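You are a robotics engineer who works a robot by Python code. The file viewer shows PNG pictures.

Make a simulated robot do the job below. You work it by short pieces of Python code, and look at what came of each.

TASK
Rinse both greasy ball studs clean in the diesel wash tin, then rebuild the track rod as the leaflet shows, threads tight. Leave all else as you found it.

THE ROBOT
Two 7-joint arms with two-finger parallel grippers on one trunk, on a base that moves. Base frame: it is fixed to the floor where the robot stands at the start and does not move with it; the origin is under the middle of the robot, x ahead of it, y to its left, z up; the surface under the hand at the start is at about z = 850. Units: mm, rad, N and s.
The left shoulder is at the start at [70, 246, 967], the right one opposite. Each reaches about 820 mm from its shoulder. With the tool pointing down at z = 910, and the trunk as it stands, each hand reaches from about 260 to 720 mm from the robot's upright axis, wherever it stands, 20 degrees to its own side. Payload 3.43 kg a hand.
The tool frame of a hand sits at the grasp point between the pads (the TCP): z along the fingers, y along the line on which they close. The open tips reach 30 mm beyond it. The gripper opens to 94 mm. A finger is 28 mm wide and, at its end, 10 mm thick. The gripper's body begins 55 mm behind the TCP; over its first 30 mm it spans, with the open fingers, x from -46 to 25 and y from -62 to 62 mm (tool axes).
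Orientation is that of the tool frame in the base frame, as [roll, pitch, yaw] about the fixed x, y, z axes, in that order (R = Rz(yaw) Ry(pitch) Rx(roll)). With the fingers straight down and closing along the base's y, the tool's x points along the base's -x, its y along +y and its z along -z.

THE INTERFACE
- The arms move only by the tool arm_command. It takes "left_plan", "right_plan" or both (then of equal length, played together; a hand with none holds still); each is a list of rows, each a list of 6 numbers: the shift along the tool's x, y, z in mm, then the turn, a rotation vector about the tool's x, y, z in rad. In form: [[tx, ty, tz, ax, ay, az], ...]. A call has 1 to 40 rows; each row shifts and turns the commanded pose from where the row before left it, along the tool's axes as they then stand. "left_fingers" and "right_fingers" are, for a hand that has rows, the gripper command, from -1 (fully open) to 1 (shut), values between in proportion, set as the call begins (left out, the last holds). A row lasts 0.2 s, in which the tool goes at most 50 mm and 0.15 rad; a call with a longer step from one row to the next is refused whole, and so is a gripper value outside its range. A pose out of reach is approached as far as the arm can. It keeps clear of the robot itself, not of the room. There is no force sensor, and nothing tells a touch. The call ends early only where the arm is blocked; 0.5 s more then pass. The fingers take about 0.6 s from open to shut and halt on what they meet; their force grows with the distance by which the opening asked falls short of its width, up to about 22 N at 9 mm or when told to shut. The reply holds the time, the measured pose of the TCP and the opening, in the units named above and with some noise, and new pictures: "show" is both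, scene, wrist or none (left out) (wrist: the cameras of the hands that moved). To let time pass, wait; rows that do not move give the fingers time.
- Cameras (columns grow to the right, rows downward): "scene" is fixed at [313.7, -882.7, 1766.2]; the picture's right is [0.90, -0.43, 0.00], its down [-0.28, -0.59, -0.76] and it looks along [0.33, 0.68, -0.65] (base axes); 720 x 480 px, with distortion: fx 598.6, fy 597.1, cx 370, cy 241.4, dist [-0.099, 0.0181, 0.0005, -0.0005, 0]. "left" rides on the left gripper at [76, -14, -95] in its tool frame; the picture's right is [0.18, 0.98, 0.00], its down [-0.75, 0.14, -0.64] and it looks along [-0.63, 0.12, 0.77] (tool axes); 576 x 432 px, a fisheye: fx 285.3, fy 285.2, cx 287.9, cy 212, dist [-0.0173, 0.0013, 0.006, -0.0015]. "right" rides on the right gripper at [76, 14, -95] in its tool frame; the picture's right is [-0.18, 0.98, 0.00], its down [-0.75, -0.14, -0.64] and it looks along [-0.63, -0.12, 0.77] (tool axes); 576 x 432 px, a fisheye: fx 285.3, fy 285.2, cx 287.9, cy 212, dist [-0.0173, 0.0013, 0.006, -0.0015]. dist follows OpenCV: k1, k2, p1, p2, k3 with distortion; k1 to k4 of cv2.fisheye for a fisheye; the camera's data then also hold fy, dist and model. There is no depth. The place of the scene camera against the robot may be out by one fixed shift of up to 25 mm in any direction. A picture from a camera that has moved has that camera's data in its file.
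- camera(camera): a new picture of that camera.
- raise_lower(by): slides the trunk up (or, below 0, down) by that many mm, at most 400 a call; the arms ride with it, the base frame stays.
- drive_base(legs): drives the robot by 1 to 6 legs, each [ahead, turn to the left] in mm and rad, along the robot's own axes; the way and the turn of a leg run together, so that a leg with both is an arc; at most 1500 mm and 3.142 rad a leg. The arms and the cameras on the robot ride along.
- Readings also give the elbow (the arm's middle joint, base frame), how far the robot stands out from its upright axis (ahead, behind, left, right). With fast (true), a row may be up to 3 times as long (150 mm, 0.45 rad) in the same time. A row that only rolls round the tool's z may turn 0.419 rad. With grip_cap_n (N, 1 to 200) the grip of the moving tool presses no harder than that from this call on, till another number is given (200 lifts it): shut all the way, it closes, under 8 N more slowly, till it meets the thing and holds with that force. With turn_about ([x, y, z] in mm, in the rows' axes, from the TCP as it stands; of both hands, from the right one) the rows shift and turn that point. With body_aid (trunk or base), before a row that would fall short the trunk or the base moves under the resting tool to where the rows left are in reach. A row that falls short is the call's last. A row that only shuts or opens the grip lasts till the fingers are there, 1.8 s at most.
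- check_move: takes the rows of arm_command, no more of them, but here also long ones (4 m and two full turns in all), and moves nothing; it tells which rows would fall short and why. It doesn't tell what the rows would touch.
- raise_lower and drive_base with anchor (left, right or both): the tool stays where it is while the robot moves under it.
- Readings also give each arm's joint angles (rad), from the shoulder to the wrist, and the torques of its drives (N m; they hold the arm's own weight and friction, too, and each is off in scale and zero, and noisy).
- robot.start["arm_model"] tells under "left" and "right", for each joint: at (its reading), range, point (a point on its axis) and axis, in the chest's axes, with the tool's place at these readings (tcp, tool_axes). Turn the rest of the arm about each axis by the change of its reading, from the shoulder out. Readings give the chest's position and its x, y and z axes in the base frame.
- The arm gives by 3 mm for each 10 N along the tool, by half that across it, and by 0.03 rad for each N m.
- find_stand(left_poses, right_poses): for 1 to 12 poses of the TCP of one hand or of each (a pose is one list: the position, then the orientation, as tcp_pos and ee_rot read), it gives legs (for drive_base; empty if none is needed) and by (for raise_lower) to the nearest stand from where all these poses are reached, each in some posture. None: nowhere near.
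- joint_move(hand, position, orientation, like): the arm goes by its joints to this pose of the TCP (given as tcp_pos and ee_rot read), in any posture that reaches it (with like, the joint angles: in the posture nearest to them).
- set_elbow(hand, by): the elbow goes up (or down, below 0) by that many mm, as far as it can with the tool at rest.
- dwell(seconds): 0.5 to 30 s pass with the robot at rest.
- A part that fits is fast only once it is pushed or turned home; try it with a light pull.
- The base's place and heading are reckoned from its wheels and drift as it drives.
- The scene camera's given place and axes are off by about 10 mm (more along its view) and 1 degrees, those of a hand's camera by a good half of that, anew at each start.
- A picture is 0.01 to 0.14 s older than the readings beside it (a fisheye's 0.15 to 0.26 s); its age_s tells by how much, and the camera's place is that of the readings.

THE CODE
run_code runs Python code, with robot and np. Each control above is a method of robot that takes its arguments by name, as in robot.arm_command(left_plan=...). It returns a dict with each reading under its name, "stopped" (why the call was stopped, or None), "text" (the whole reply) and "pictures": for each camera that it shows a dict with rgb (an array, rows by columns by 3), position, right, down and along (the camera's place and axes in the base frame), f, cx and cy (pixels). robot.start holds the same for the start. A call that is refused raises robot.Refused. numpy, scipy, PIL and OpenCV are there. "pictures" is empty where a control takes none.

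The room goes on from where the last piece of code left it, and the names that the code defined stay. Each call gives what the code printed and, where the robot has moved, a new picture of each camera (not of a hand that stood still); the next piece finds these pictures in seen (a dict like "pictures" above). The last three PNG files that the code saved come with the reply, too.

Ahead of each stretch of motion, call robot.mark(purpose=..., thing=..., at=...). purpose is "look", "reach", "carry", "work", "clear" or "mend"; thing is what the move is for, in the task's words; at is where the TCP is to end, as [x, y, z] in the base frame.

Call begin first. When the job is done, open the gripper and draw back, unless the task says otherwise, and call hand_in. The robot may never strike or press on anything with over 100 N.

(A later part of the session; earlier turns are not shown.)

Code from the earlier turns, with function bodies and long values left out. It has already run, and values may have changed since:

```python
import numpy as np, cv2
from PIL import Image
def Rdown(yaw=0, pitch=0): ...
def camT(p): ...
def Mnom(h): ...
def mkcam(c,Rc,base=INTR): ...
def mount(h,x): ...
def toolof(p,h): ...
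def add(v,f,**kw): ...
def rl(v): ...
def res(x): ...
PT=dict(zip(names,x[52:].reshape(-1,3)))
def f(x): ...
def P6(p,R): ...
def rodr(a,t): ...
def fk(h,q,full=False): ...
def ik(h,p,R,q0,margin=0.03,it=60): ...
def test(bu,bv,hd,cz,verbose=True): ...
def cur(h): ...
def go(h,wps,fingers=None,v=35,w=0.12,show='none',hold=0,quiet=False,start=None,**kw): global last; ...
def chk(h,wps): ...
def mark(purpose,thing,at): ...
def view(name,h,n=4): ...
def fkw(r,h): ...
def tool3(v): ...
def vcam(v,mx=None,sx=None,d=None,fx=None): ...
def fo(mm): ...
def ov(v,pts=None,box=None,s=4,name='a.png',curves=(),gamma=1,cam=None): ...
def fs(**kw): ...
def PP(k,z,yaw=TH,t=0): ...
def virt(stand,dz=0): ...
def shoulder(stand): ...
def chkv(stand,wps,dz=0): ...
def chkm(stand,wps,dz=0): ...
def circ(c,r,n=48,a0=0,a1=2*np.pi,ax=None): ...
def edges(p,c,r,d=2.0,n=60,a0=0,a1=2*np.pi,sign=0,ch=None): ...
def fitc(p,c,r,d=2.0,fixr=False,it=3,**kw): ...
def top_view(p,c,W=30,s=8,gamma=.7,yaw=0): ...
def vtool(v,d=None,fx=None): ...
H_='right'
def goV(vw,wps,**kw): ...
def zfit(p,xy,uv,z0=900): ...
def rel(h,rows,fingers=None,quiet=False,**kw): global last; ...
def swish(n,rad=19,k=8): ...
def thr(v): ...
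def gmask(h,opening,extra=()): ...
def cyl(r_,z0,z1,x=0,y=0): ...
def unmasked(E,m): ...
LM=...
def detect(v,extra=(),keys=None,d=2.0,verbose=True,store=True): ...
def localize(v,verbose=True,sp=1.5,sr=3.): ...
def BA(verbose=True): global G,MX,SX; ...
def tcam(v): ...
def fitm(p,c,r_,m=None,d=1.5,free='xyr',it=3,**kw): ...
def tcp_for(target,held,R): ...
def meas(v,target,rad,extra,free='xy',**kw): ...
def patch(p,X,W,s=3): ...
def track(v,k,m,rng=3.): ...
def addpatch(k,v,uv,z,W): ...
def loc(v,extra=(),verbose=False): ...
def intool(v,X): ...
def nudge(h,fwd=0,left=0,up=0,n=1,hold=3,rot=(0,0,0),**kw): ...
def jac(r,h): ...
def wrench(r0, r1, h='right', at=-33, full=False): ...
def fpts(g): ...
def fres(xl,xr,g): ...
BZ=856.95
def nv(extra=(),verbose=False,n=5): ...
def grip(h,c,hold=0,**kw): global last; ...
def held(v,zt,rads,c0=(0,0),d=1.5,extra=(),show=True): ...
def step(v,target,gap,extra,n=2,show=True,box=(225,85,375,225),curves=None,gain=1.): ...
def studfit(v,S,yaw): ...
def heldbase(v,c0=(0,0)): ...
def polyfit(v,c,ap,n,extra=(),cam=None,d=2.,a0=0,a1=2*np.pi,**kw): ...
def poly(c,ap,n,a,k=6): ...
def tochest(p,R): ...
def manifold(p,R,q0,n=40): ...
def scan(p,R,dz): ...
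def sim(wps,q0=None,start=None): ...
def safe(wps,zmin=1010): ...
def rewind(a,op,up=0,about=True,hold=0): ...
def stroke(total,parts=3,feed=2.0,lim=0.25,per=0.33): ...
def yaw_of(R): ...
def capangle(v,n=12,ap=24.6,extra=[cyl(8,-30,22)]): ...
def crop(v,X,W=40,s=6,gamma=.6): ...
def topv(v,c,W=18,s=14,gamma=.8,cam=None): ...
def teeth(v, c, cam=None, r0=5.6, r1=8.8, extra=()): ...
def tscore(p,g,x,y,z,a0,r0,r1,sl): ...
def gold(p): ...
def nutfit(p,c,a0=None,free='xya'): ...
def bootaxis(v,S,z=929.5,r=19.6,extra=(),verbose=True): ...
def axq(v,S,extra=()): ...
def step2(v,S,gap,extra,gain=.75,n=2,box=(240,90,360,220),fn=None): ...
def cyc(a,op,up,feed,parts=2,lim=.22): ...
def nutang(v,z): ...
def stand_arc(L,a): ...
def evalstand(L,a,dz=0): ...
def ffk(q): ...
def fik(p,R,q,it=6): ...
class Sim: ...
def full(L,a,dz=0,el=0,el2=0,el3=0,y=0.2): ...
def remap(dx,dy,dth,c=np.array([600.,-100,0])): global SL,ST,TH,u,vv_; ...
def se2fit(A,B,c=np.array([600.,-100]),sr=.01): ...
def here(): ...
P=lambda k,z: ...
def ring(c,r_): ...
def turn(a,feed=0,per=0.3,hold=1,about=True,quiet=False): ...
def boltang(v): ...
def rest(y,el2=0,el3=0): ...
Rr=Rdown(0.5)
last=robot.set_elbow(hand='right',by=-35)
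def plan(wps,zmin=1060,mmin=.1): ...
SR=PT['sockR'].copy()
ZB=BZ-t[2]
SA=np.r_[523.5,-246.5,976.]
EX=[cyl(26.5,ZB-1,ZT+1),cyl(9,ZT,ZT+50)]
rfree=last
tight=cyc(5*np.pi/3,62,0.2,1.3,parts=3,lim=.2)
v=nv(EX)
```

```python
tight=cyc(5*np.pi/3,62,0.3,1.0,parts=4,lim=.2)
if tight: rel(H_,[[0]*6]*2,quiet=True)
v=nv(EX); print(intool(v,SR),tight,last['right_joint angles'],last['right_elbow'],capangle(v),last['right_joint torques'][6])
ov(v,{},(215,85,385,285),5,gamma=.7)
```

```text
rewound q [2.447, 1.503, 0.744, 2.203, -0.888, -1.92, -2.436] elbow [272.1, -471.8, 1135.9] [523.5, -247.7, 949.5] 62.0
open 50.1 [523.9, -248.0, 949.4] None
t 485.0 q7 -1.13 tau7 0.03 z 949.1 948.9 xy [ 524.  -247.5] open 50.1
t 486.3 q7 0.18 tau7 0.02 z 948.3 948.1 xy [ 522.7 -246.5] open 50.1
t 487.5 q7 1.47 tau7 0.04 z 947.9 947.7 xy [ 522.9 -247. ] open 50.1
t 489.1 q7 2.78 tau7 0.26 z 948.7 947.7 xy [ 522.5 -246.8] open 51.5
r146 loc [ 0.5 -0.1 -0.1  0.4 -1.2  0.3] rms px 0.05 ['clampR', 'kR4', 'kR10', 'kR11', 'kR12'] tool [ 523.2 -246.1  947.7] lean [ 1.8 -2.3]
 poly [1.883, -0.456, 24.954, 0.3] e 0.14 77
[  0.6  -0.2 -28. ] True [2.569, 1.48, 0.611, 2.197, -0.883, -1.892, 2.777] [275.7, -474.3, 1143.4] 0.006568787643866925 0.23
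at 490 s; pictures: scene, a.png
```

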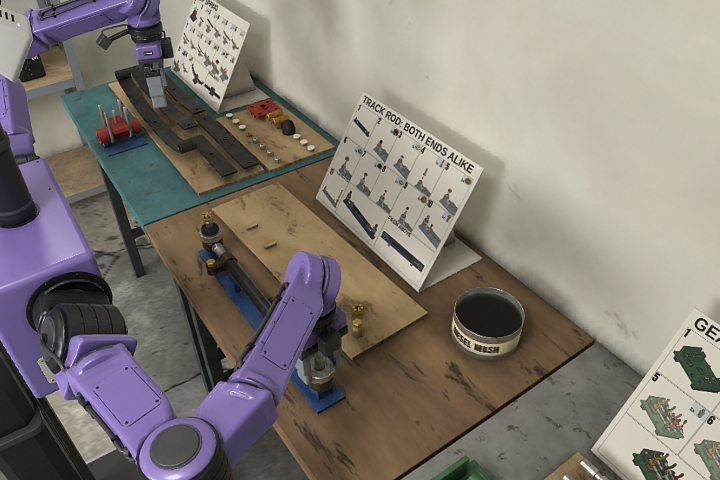

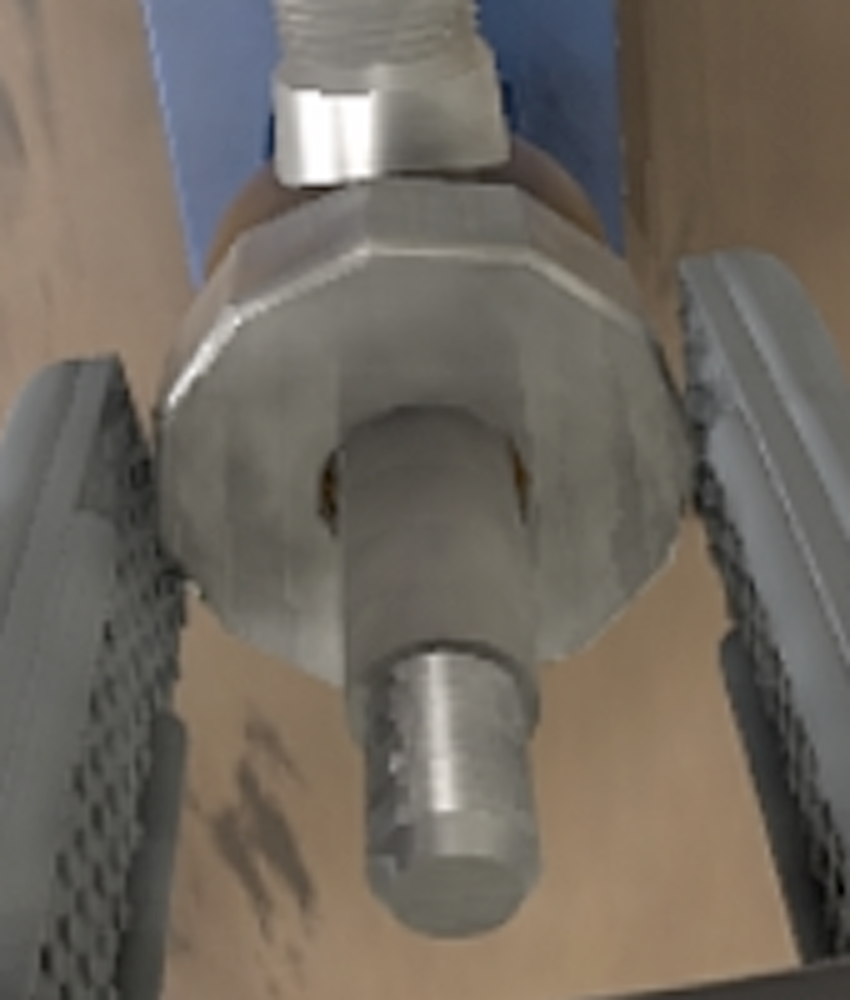

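```python
a0=capangle(v); HELD=np.array([0.5,-0.2])
rewind(0.3+4*np.pi/6,62,0.3); grip(H_,1)
turn(0.14,per=.14,hold=2); turn(0.5,per=.17,hold=3)
v=nv(EX); print(intool(v,SR),'cap angle before/after',a0,capangle(v),last['right_joint angles'],yaw_of(vtool(v)[1]))
x,e,E=fitm(vcam(v),SA,4.55,None,d=1.5,free='xyr'); print('top',x,e); STR=x[:3].copy()
Image.fromarray(np.hstack([ov(w,{},(215,85,385,295),4.5,None,gamma=.7) for w in [v,'r66']])).save('a.png')
```

```text
poly [1.883, -0.456, 24.954, 0.3] e 0.14 77
rewound q [2.508, 1.489, 0.675, 2.197, -0.887, -1.908, 0.398] elbow [278.2, -469.2, 1136.8] [522.8, -247.3, 948.8] 62.0
open 50.2 [523.9, -247.3, 949.6] None
t 493.7 q7 0.52 tau7 0.44 z 949.5 948.6 xy [ 524.  -247.4] open 51.4
t 495.0 q7 1.02 tau7 0.37 z 949.3 948.5 xy [ 523.7 -247.6] open 51.1
r147 loc [ 0.1  0.8 -0.4  0.1  0.8  1.5] rms px 0.08 ['clampR', 'kR1', 'kR2', 'kR3', 'kR4', 'kR6', 'kR8'] tool [ 523.3 -246.9  948.2] lean [ 0.1 -4. ]
 poly [1.643, -0.227, 24.707, 0.161] e 0.38 97
[  0.    0.2 -28.5] cap angle before/after 0.006568787643866925 0.05567358630078012 [2.548, 1.489, 0.637, 2.199, -0.883, -1.904, 1.025] 0.41779235339886245
top [ 523.7 -246.1  976.     4.5] 0.10110511866216854
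at 495 s; pictures: scene, right, a.png
```

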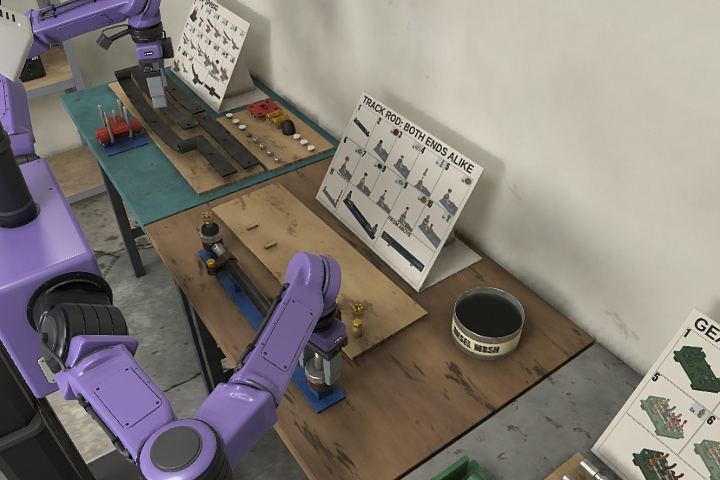

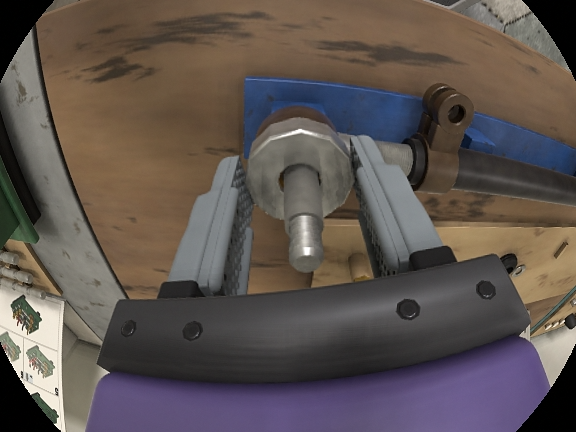

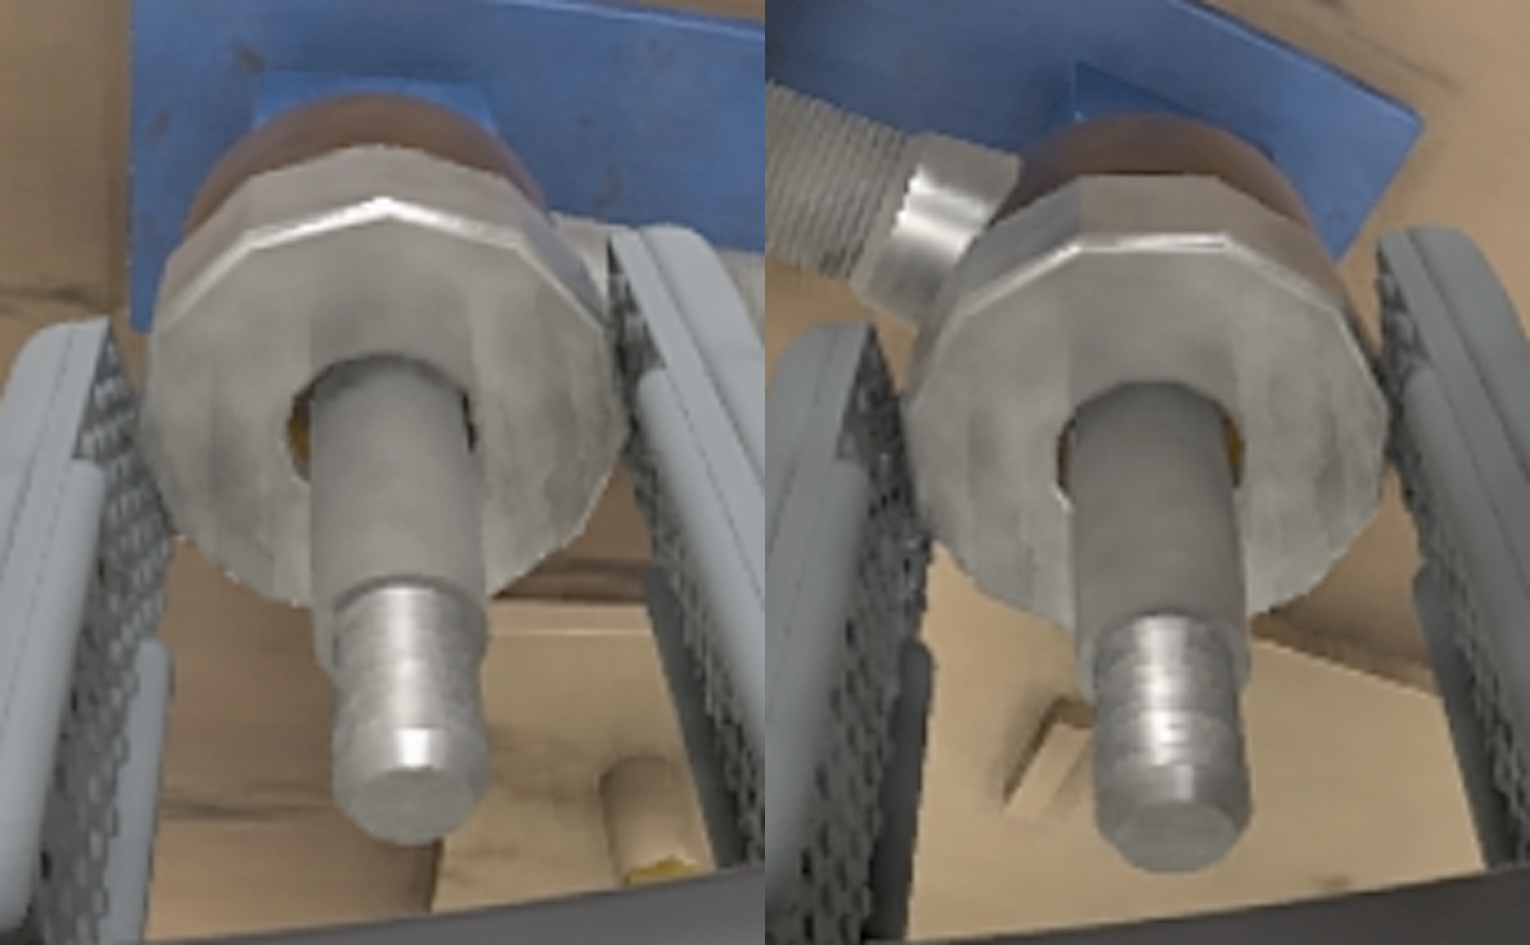

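```python
B=PT['bootR'].copy(); Ry=Rdown(.42)
s=Sim(here(),0,last['right_joint angles']); s.to(s.p+[0,0,16]); y=.5
s.part('boot',P('bootR',891),P('sockR',960),y); s.part('wa',P('washR',889),P('sockR',989),y); s.part('nut',P('nutR',891),P('sockR',997),y,1030,True); s.part('bR',P('boltR',920),P('clampR',940),y,985,True); print(s.rep())
wps=[([523.5,-246.8,965],Ry,16),([556,-230,970],Ry),([590,-90,972],Rr,45),([B[0]-4,B[1]-18,932],Rr,45),(np.r_[B[:2],912],Rr,15)]
plan(wps)
mark('clear','right cap',wps[1][0])
rel(H_,[[0]*6],fingers=fo(62),quiet=True)
go(H_,wps[:2],quiet=True)
mark('reach','right boot',np.r_[B[:2],891])
go(H_,wps[2:],fingers=fo(54),hold=3,start=(np.array(wps[1][0],float),Ry))
v=nv(verbose=False)
x,q,E=meas(v,B,8.5,())
ov(v,{},(220,70,380,220),6,gamma=.6,curves=[circ(x[:3],8.5),circ(np.r_[x[:2],859],19.6)])
```

```text
{'': (np.float64(0.32), 4, 1141), 'boot': (np.float64(0.2), 1, 1144), 'wa': (np.float64(0.12), 1, 1157), 'nut': (np.float64(0.29), 1, 1134), 'bR': (np.float64(0.12), 4, 1115)}
every row is in reach | margin 0.32 elbow min 1142 [2.01, 0.29, 0.95, 1.5, -0.69, -1.37, 1.01]
right t 499.9 pos [615.5  57.5 909.1] err [-1.7 -0.2 -2.9] roterr [-0.4 -2.5 -1.4] open 53.8 q [1.976, 0.307, 0.993, 1.506, -0.726, -1.401, 1.049]
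r148 loc [-0.8  1.2 -0.2  0.1  0.1  0. ] rms px 0.02 ['bootR'] tool [614.7  59.2 909.6] lean [ 1.8 -0.7]
world [617.17, 57.68, 871.96, 8.5] e 0.10 56 in tool (fwd,left,up) [1.4, -2.43, -37.69]
at 500 s; pictures: scene, right, a.png
```

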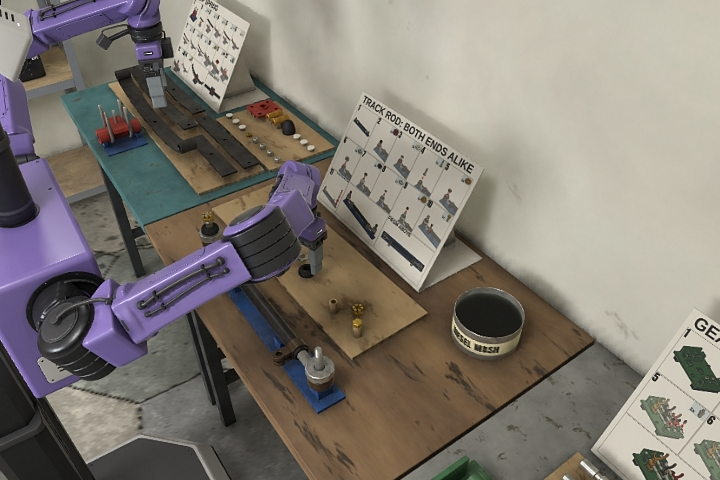

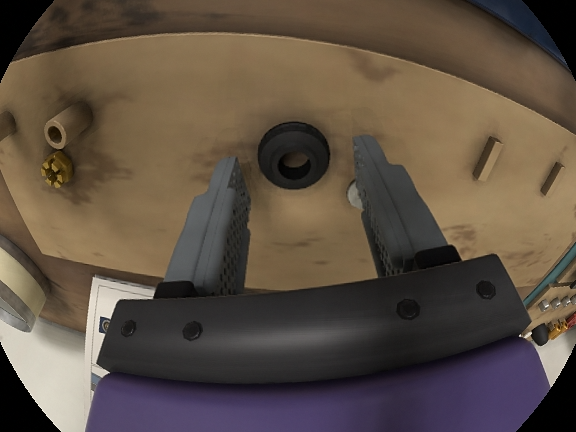

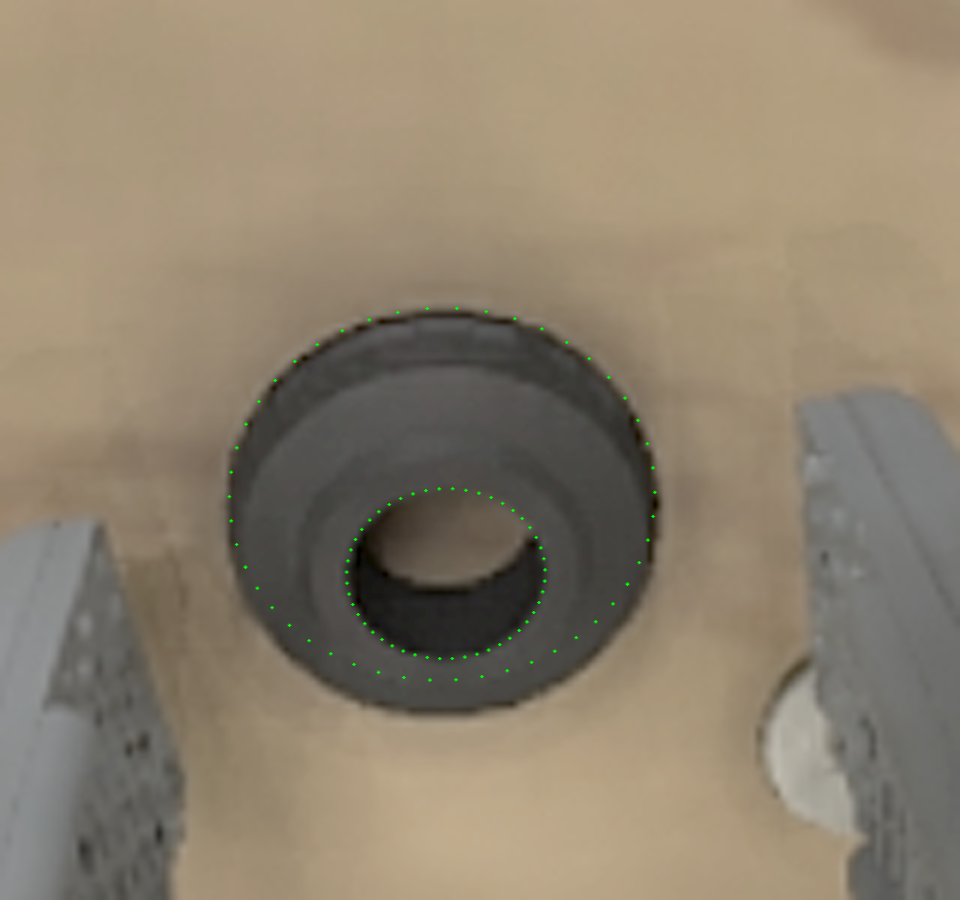

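```python
t,R=vtool(v); tgt=np.r_[t[:2]+.85*(x[:2]-t[:2]),891.0]
goV(v,[(tgt,Rr,9)],fingers=fo(49),hold=2)
grip(H_,1,hold=2)
del LM['bootR']
v=nv([cyl(22,-36,-16)]); t,R=vtool(v); print(t)
ZT=872.0-t[2]; ZB=BZ-t[2]
HELD=held(v,ZT,[8.5]); print(HELD,ZT,ZB)
ov(v,{},(220,90,380,230),6,gamma=.6,curves=[circ(np.r_[HELD,ZT],8.5),circ(np.r_[HELD,ZB+2],19.6)],cam=tcam(v))
```

```text
right t 500.9 pos [617.9  56.3 893.2] err [ 1.1 -1.6  2.2] roterr [-0.4 -2.5  0.6] open 48.7 q [1.948, 0.3, 0.974, 1.496, -0.756, -1.365, 1.033]
open 38.4 [618.0, 56.4, 893.2] None
[618.4  56.2 892.5]
 held [0.69, -0.18, -20.46, 8.5] e 0.10 60
[ 0.7 -0.2] -20.464500531818544 -35.5145005318185
at 502 s; pictures: scene, right, a.png
```

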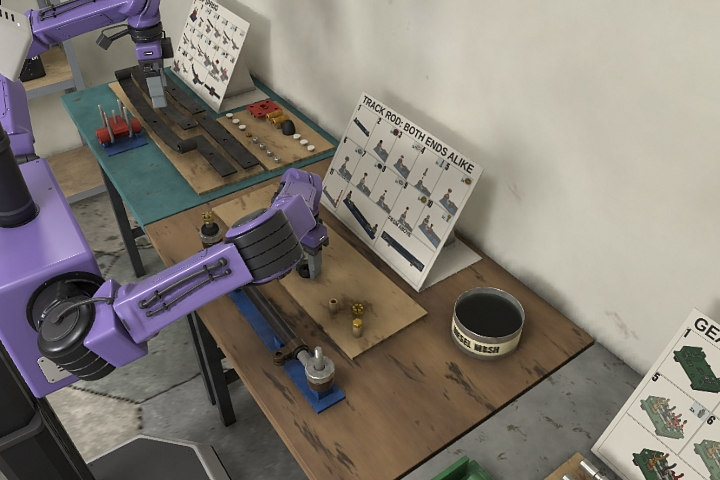

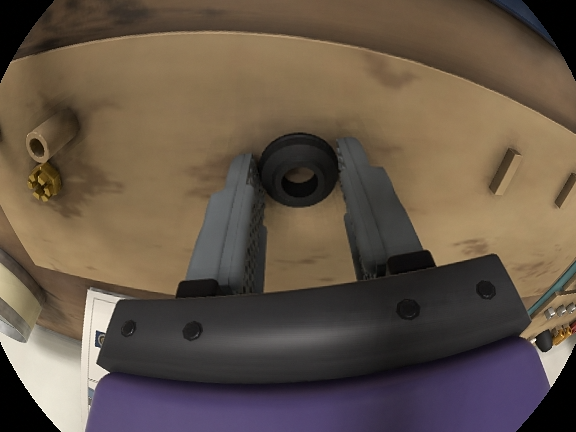

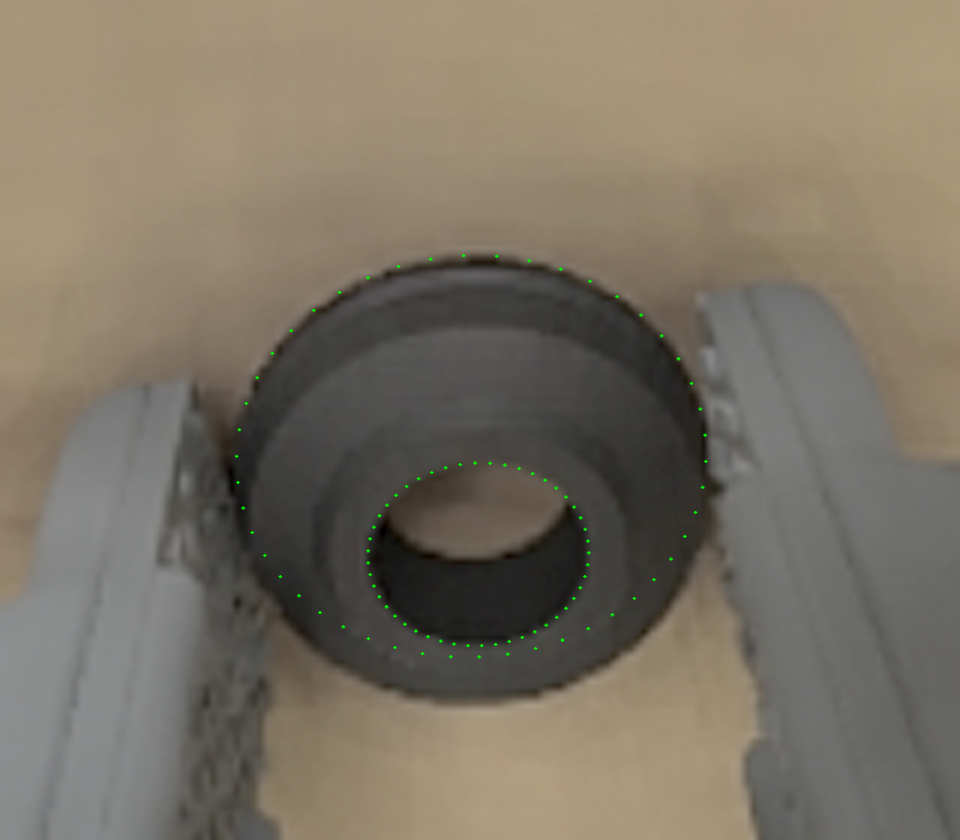

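```python
SA=np.array([523.55,-246.35,976.]); CAPZ=927.3
p1=tcp_for(SA+[0,0,11],[HELD[0],HELD[1],ZB],Rr)
wps=[(t+[-2,-5,30],Rr,15),([595,-30,1005],Rr),([560,-140,1030],Rr),(p1+[7,20,5],Rr),(p1,Rr,12)]
plan(wps)
mark('carry','right boot',np.r_[p1[:2],CAPZ-ZB])
goV(v,wps,hold=3); print(last['right_elbow'])
EX=[cyl(21,ZB-1,ZT+1)]
v=nv(EX); held(v,ZT,[8.5],c0=HELD); print(intool(v,SA))
EX=[cyl(21,ZB-1,ZT+1),cyl(9,ZT,ZT+50)]
v,off,gap,w=step(v,SA,-19,EX,n=3,gain=.8,box=(220,60,380,230),curves=[circ(STR,4.55)])
```

```text
every row is in reach | margin 0.29 elbow min 1159 [2.68, 1.44, 0.72, 2.15, -0.61, -2.12, 1.05]
right t 505.8 pos [ 522.5 -246.2 1022.6] err [-0.4  0.3  0.1] roterr [ 2.6  4.8 -0.4] open 38.4 q [2.644, 1.435, 0.745, 2.145, -0.606, -2.115, 1.051]
[278.9, -469.4, 1159.2]
r150 loc [ 0.1  0.1  0.3  0.9  0.2 -0.1] rms px 0.12 ['clampR', 'kR1', 'kR2', 'kR4', 'kR5', 'kR6', 'kR8', 'kR11'] tool [ 523.3 -245.7 1022.6] lean [-5.8  2.6]
 held [0.68, -0.2, -20.46, 8.5] e 0.10 58
[  0.1  -0.9 -46.6]
F [5.7, -0.0, -1.1] M [0.03, 0.99, -0.01] res [-0.74, -0.22, 0.29, -0.08, 0.02, -0.01, 0.0]
r151 loc [-0.1  0.5  0.3 -0.7 -0.3 -0.5] rms px 0.08 ['clampR', 'kR1', 'kR2', 'kR4', 'kR5', 'kR6', 'kR8', 'kR11'] tool [ 522.4 -245.9  993.2] lean [-6.3  2.2]
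  offset fwd,left [0.21, -0.85] gap -18.4
at 507 s; pictures: scene, right, a.png
```

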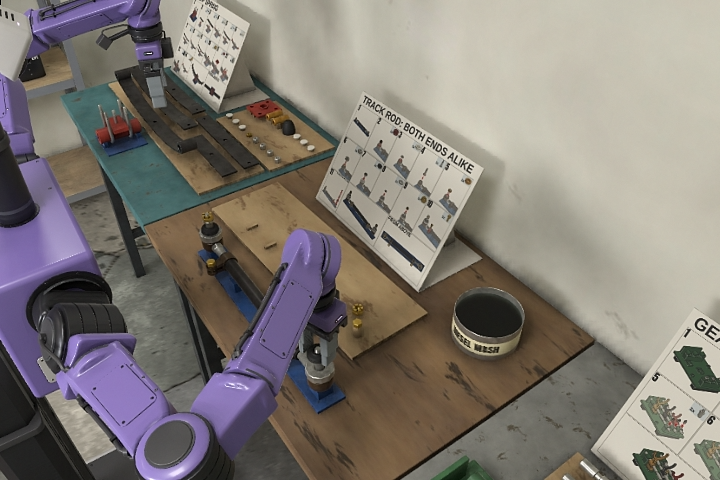

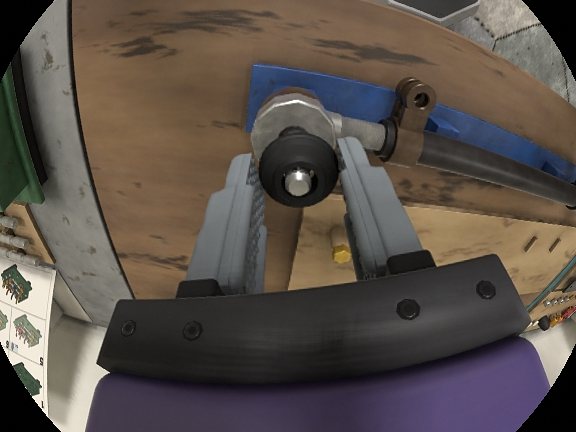

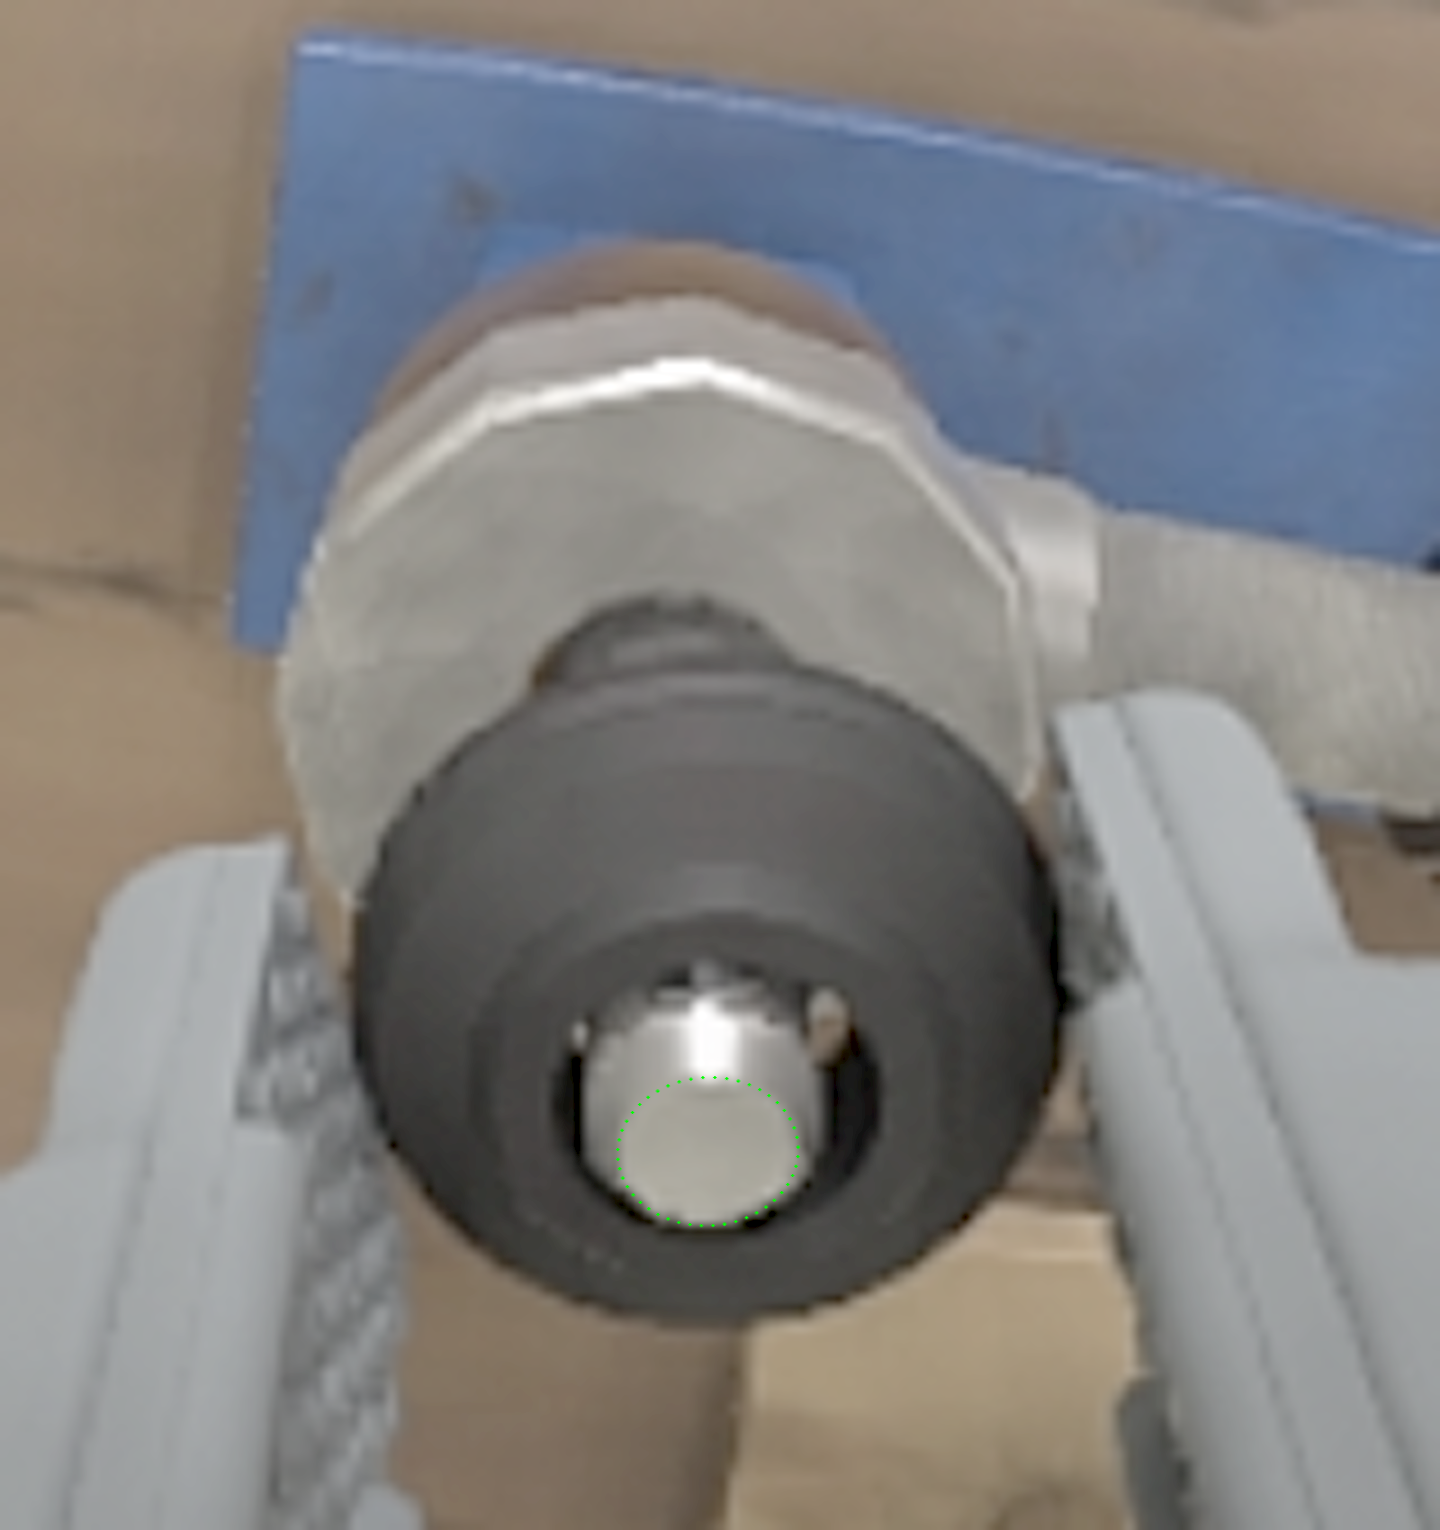

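```python
SC=np.r_[SA[:2],CAPZ]
v,off,gap,w=step(v,SC,1.5,EX,n=4,gain=.8,box=(220,80,380,250),curves=[circ(STR,4.55)]); rfree=last
x=fitm(tcam(v),np.r_[HELD,ZB+2],19.6,gmask(H_,last['right_opening']),free='xy',a0=2.2,a1=4.1); print(x[:2],last['right_opening'])
```

```text
F [-2.2, -1.2, 3.2] M [0.54, 0.24, 0.02] res [0.24, -0.06, -0.12, -0.05, 0.01, 0.0, -0.0]
r152 loc [ 0.1  0.4 -0.1 -0.2 -0.4  0.2] rms px 0.07 ['clampR', 'kR1', 'kR2', 'kR4', 'kR5', 'kR6', 'kR8', 'kR11'] tool [ 523.1 -247.   965.3] lean [-6.2  2.3]
  offset fwd,left [0.2, 0.39] gap 2.4
(array([  0.8,  -0.2, -33.5,  19.6]), np.float64(0.09856225598870516)) 38.4
at 509 s; pictures: scene, right, a.png
```

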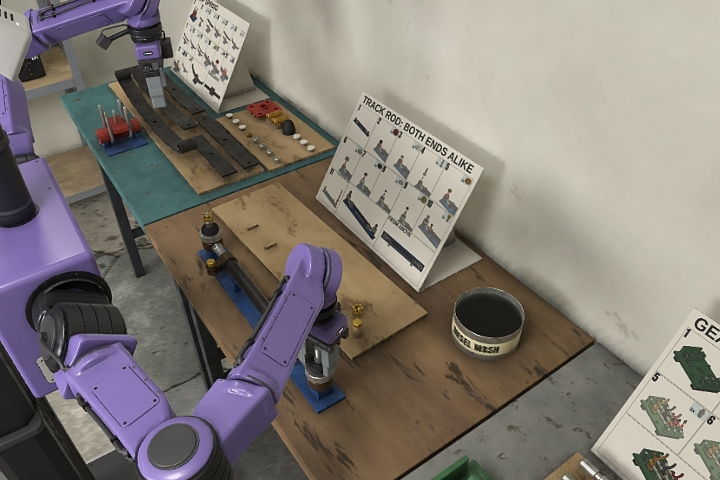

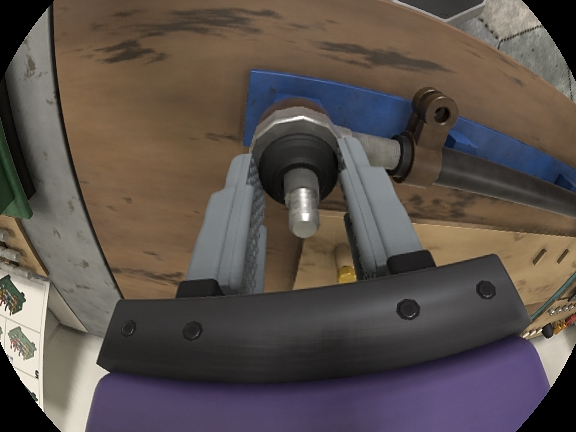

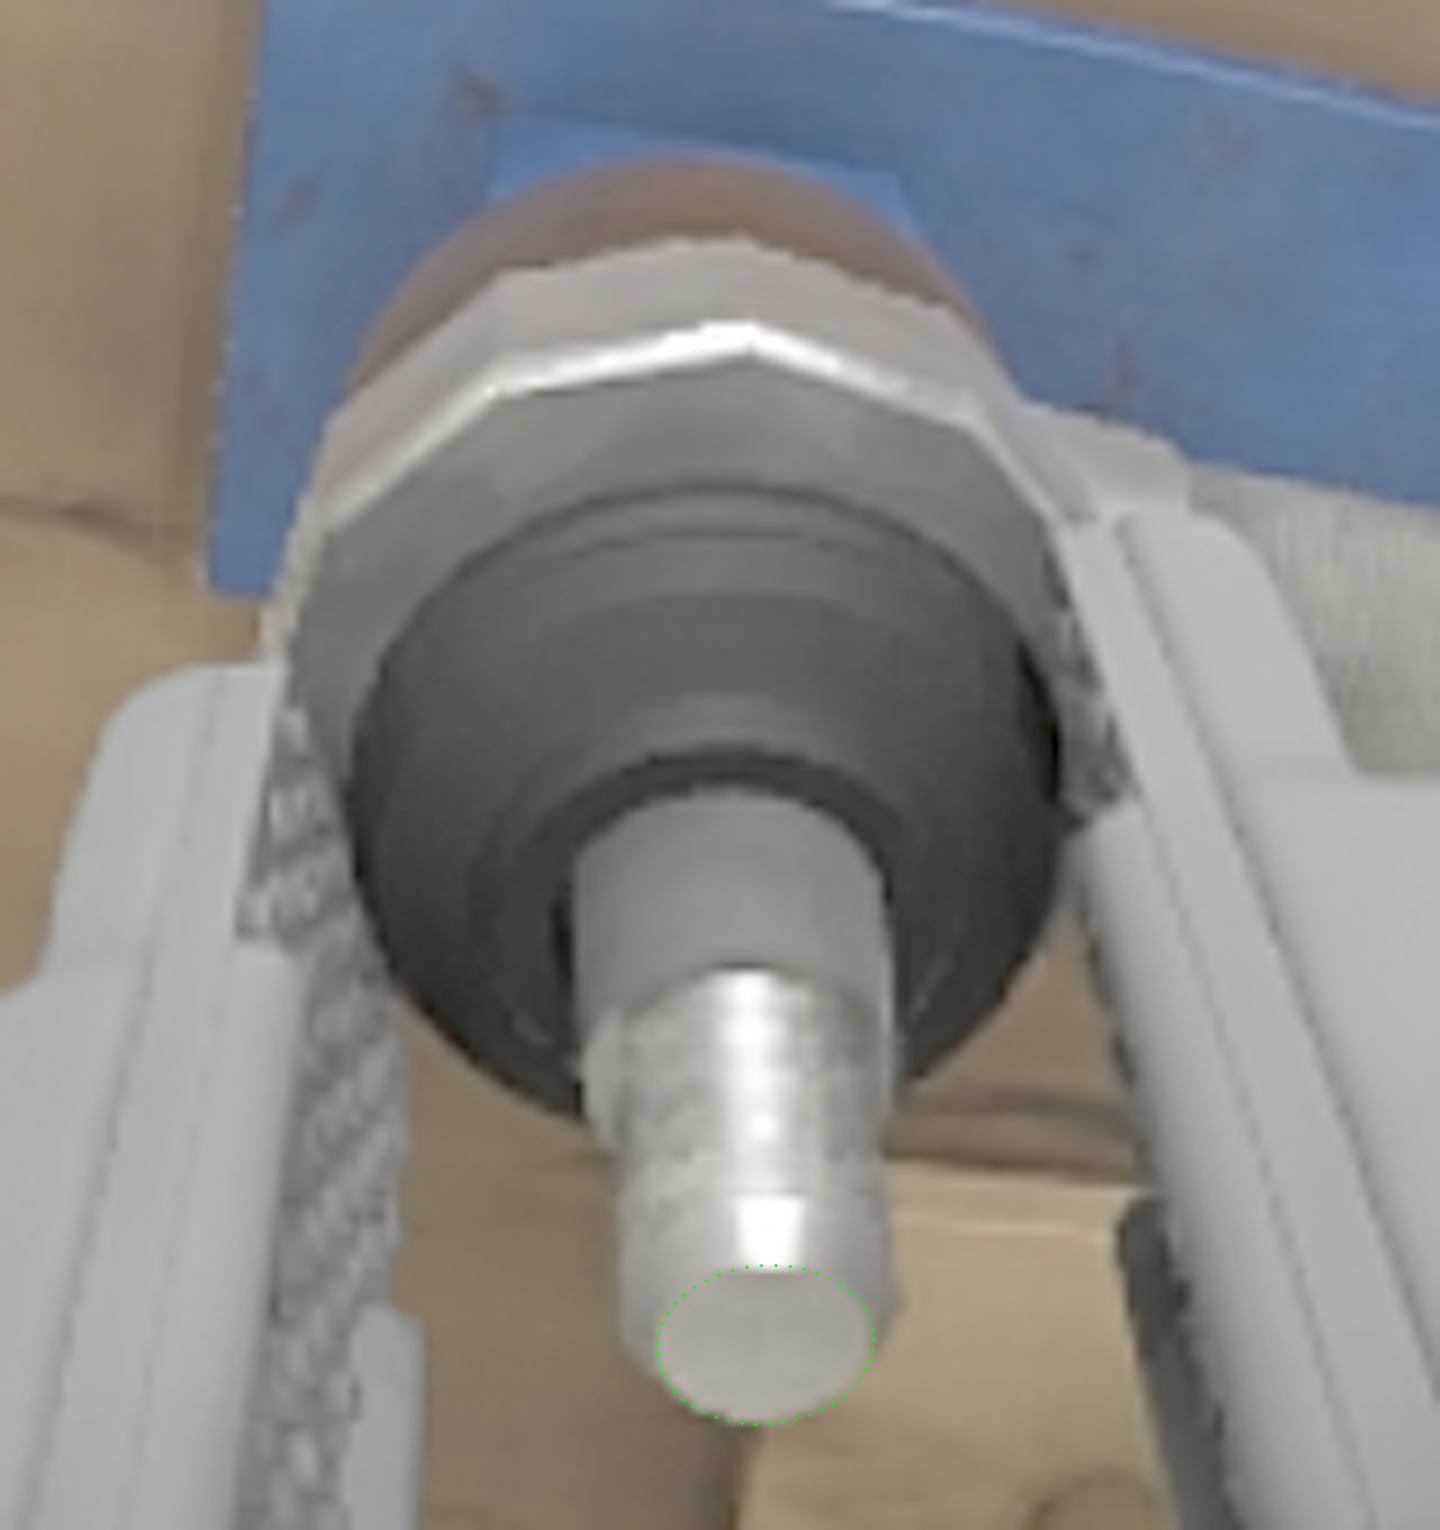

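```python
mark('work','right boot',[523.2,-246.8,962.6])
nudge(H_,0.1,0.2,-10.6,n=3,quiet=True); wrench(rfree,last,at=ZB)
v=nv(EX); z1=vtool(v)[0][2]; print('gap',ZB-intool(v,SC)[2], last['right_opening'])
print(fitm(tcam(v),np.r_[HELD,ZB+2],19.6,gmask(H_,last['right_opening']),free='xy',a0=2.2,a1=4.1)[:2])
nudge(H_,0,0,11.2,n=2,quiet=True); wrench(rfree,last,at=ZB)
v=nv(EX); print('rise',vtool(v)[0][2]-z1,'gap',ZB-intool(v,SC)[2], last['right_opening'])
print(fitm(tcam(v),np.r_[HELD,ZB+2],19.6,gmask(H_,last['right_opening']),free='xy',a0=2.2,a1=4.1)[:2])
ov(v,{},(220,80,380,250),6,gamma=.55)
```

```text
F [-5.9, -6.9, 23.1] M [0.0, -0.66, -0.03] res [1.7, 0.03, -0.76, 0.05, -0.01, 0.02, -0.0]
r153 loc [-0.6 -0.   0.6 -0.3 -0.2 -0.5] rms px 0.04 ['clampR', 'kR1', 'kR2', 'kR4', 'kR5', 'kR6', 'kR8', 'kR11'] tool [ 522.6 -247.1  962.5] lean [ 2.8 -5.1]
gap -0.3306349535523694 38.5
(array([  0.8,  -0.3, -33.5,  19.6]), np.float64(0.09610030515190182))
F [1.0, 1.5, -3.5] M [-0.42, 0.08, -0.02] res [0.06, -0.07, -0.03, 0.02, -0.0, 0.0, 0.0]
r154 loc [-0.2  0.4 -0.1 -0.7 -0.2  0.1] rms px 0.07 ['clampR', 'kR1', 'kR2', 'kR4', 'kR5', 'kR6', 'kR8', 'kR11'] tool [ 523.8 -246.7  965.3] lean [-6.6  0.8]
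rise 2.771680839524379 gap 2.4439580148442843 38.5
(array([  0.7,  -0.2, -33.5,  19.6]), np.float64(0.09019999451218297))
at 511 s; pictures: scene, a.png
```

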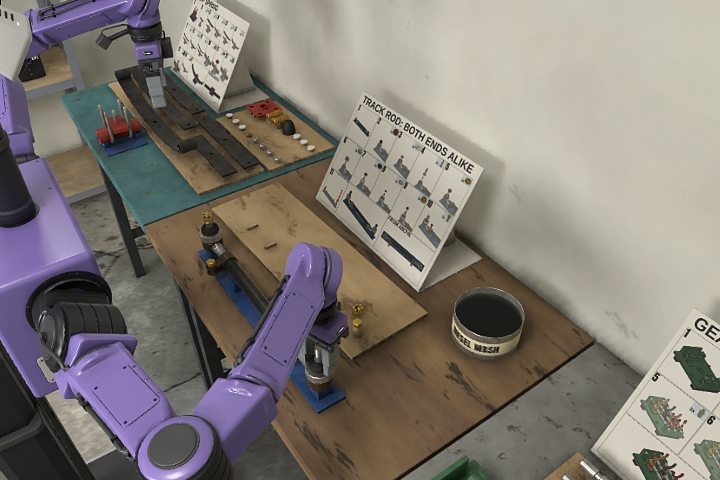

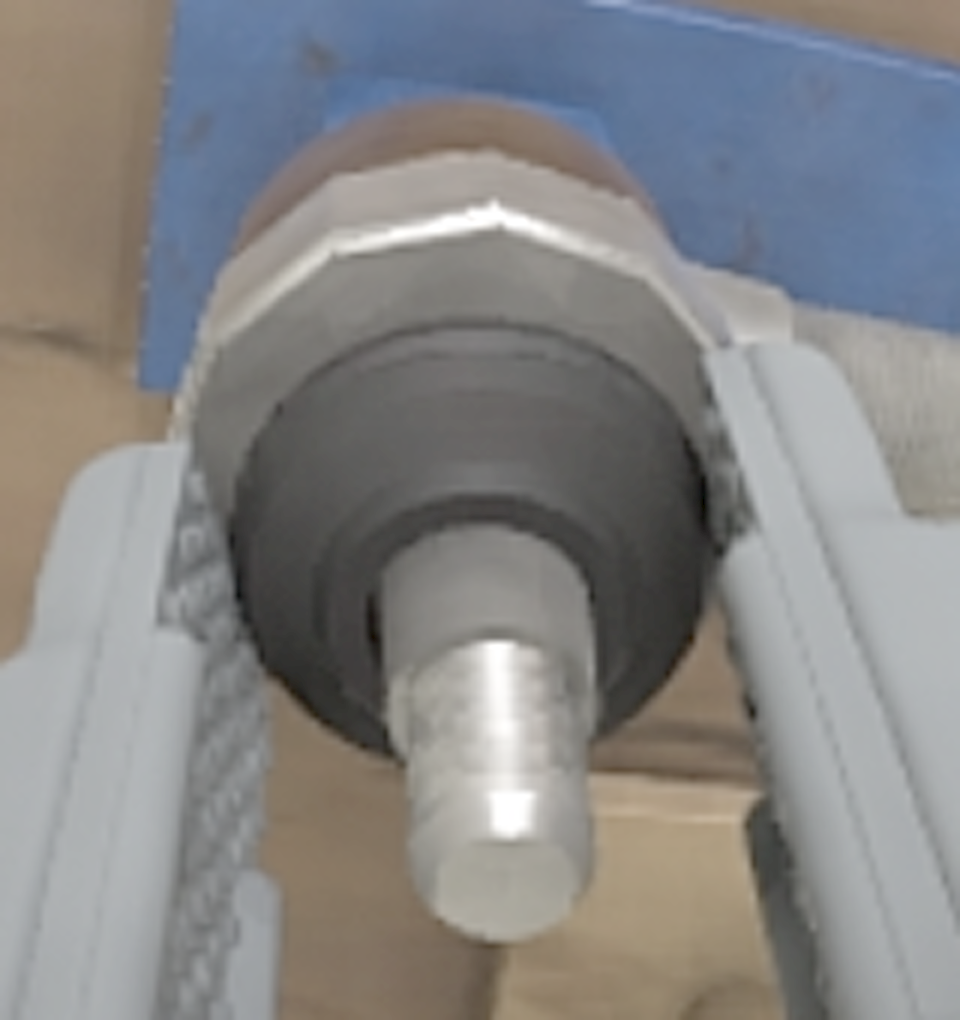

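```python
mark('work','right boot',[523.2,-246.8,962.6])
SC=np.array([523.5,-246.45,927.0]); HELD=np.array([0.7,-0.2])
nudge(H_,0,0,14,n=2,hold=1,quiet=True)
v=nv(EX); q=intool(v,SC); print(q[:2]-HELD,ZB-q[2])
v,off,gap,w=step(v,SC,1.5,EX,n=3,gain=.7,box=(220,80,380,250),curves=[circ(STR,4.55)]); rfree=last
```

```text
r155 loc [-0.6  0.5 -1.   0.5  2.4 -0.4] rms px 0.06 ['clampR', 'kR1', 'kR2', 'kR4', 'kR5', 'kR6', 'kR8', 'kR11'] tool [ 524.1 -246.6  977.3] lean [-10.4   3.8]
[-0.8  0.1] 14.825005893180041
F [2.5, -2.2, 4.7] M [-0.04, 0.46, -0.03] res [0.59, -0.22, -0.3, -0.03, 0.01, 0.01, -0.0]
r156 loc [ 0.2  0.8  0.9  0.1  0.2 -0.1] rms px 0.07 ['clampR', 'kR1', 'kR2', 'kR4', 'kR5', 'kR6', 'kR8', 'kR11'] tool [ 523.7 -246.8  966. ] lean [-5.9  2. ]
  offset fwd,left [-0.52, 0.42] gap 3.5
at 513 s; pictures: scene, a.png
```

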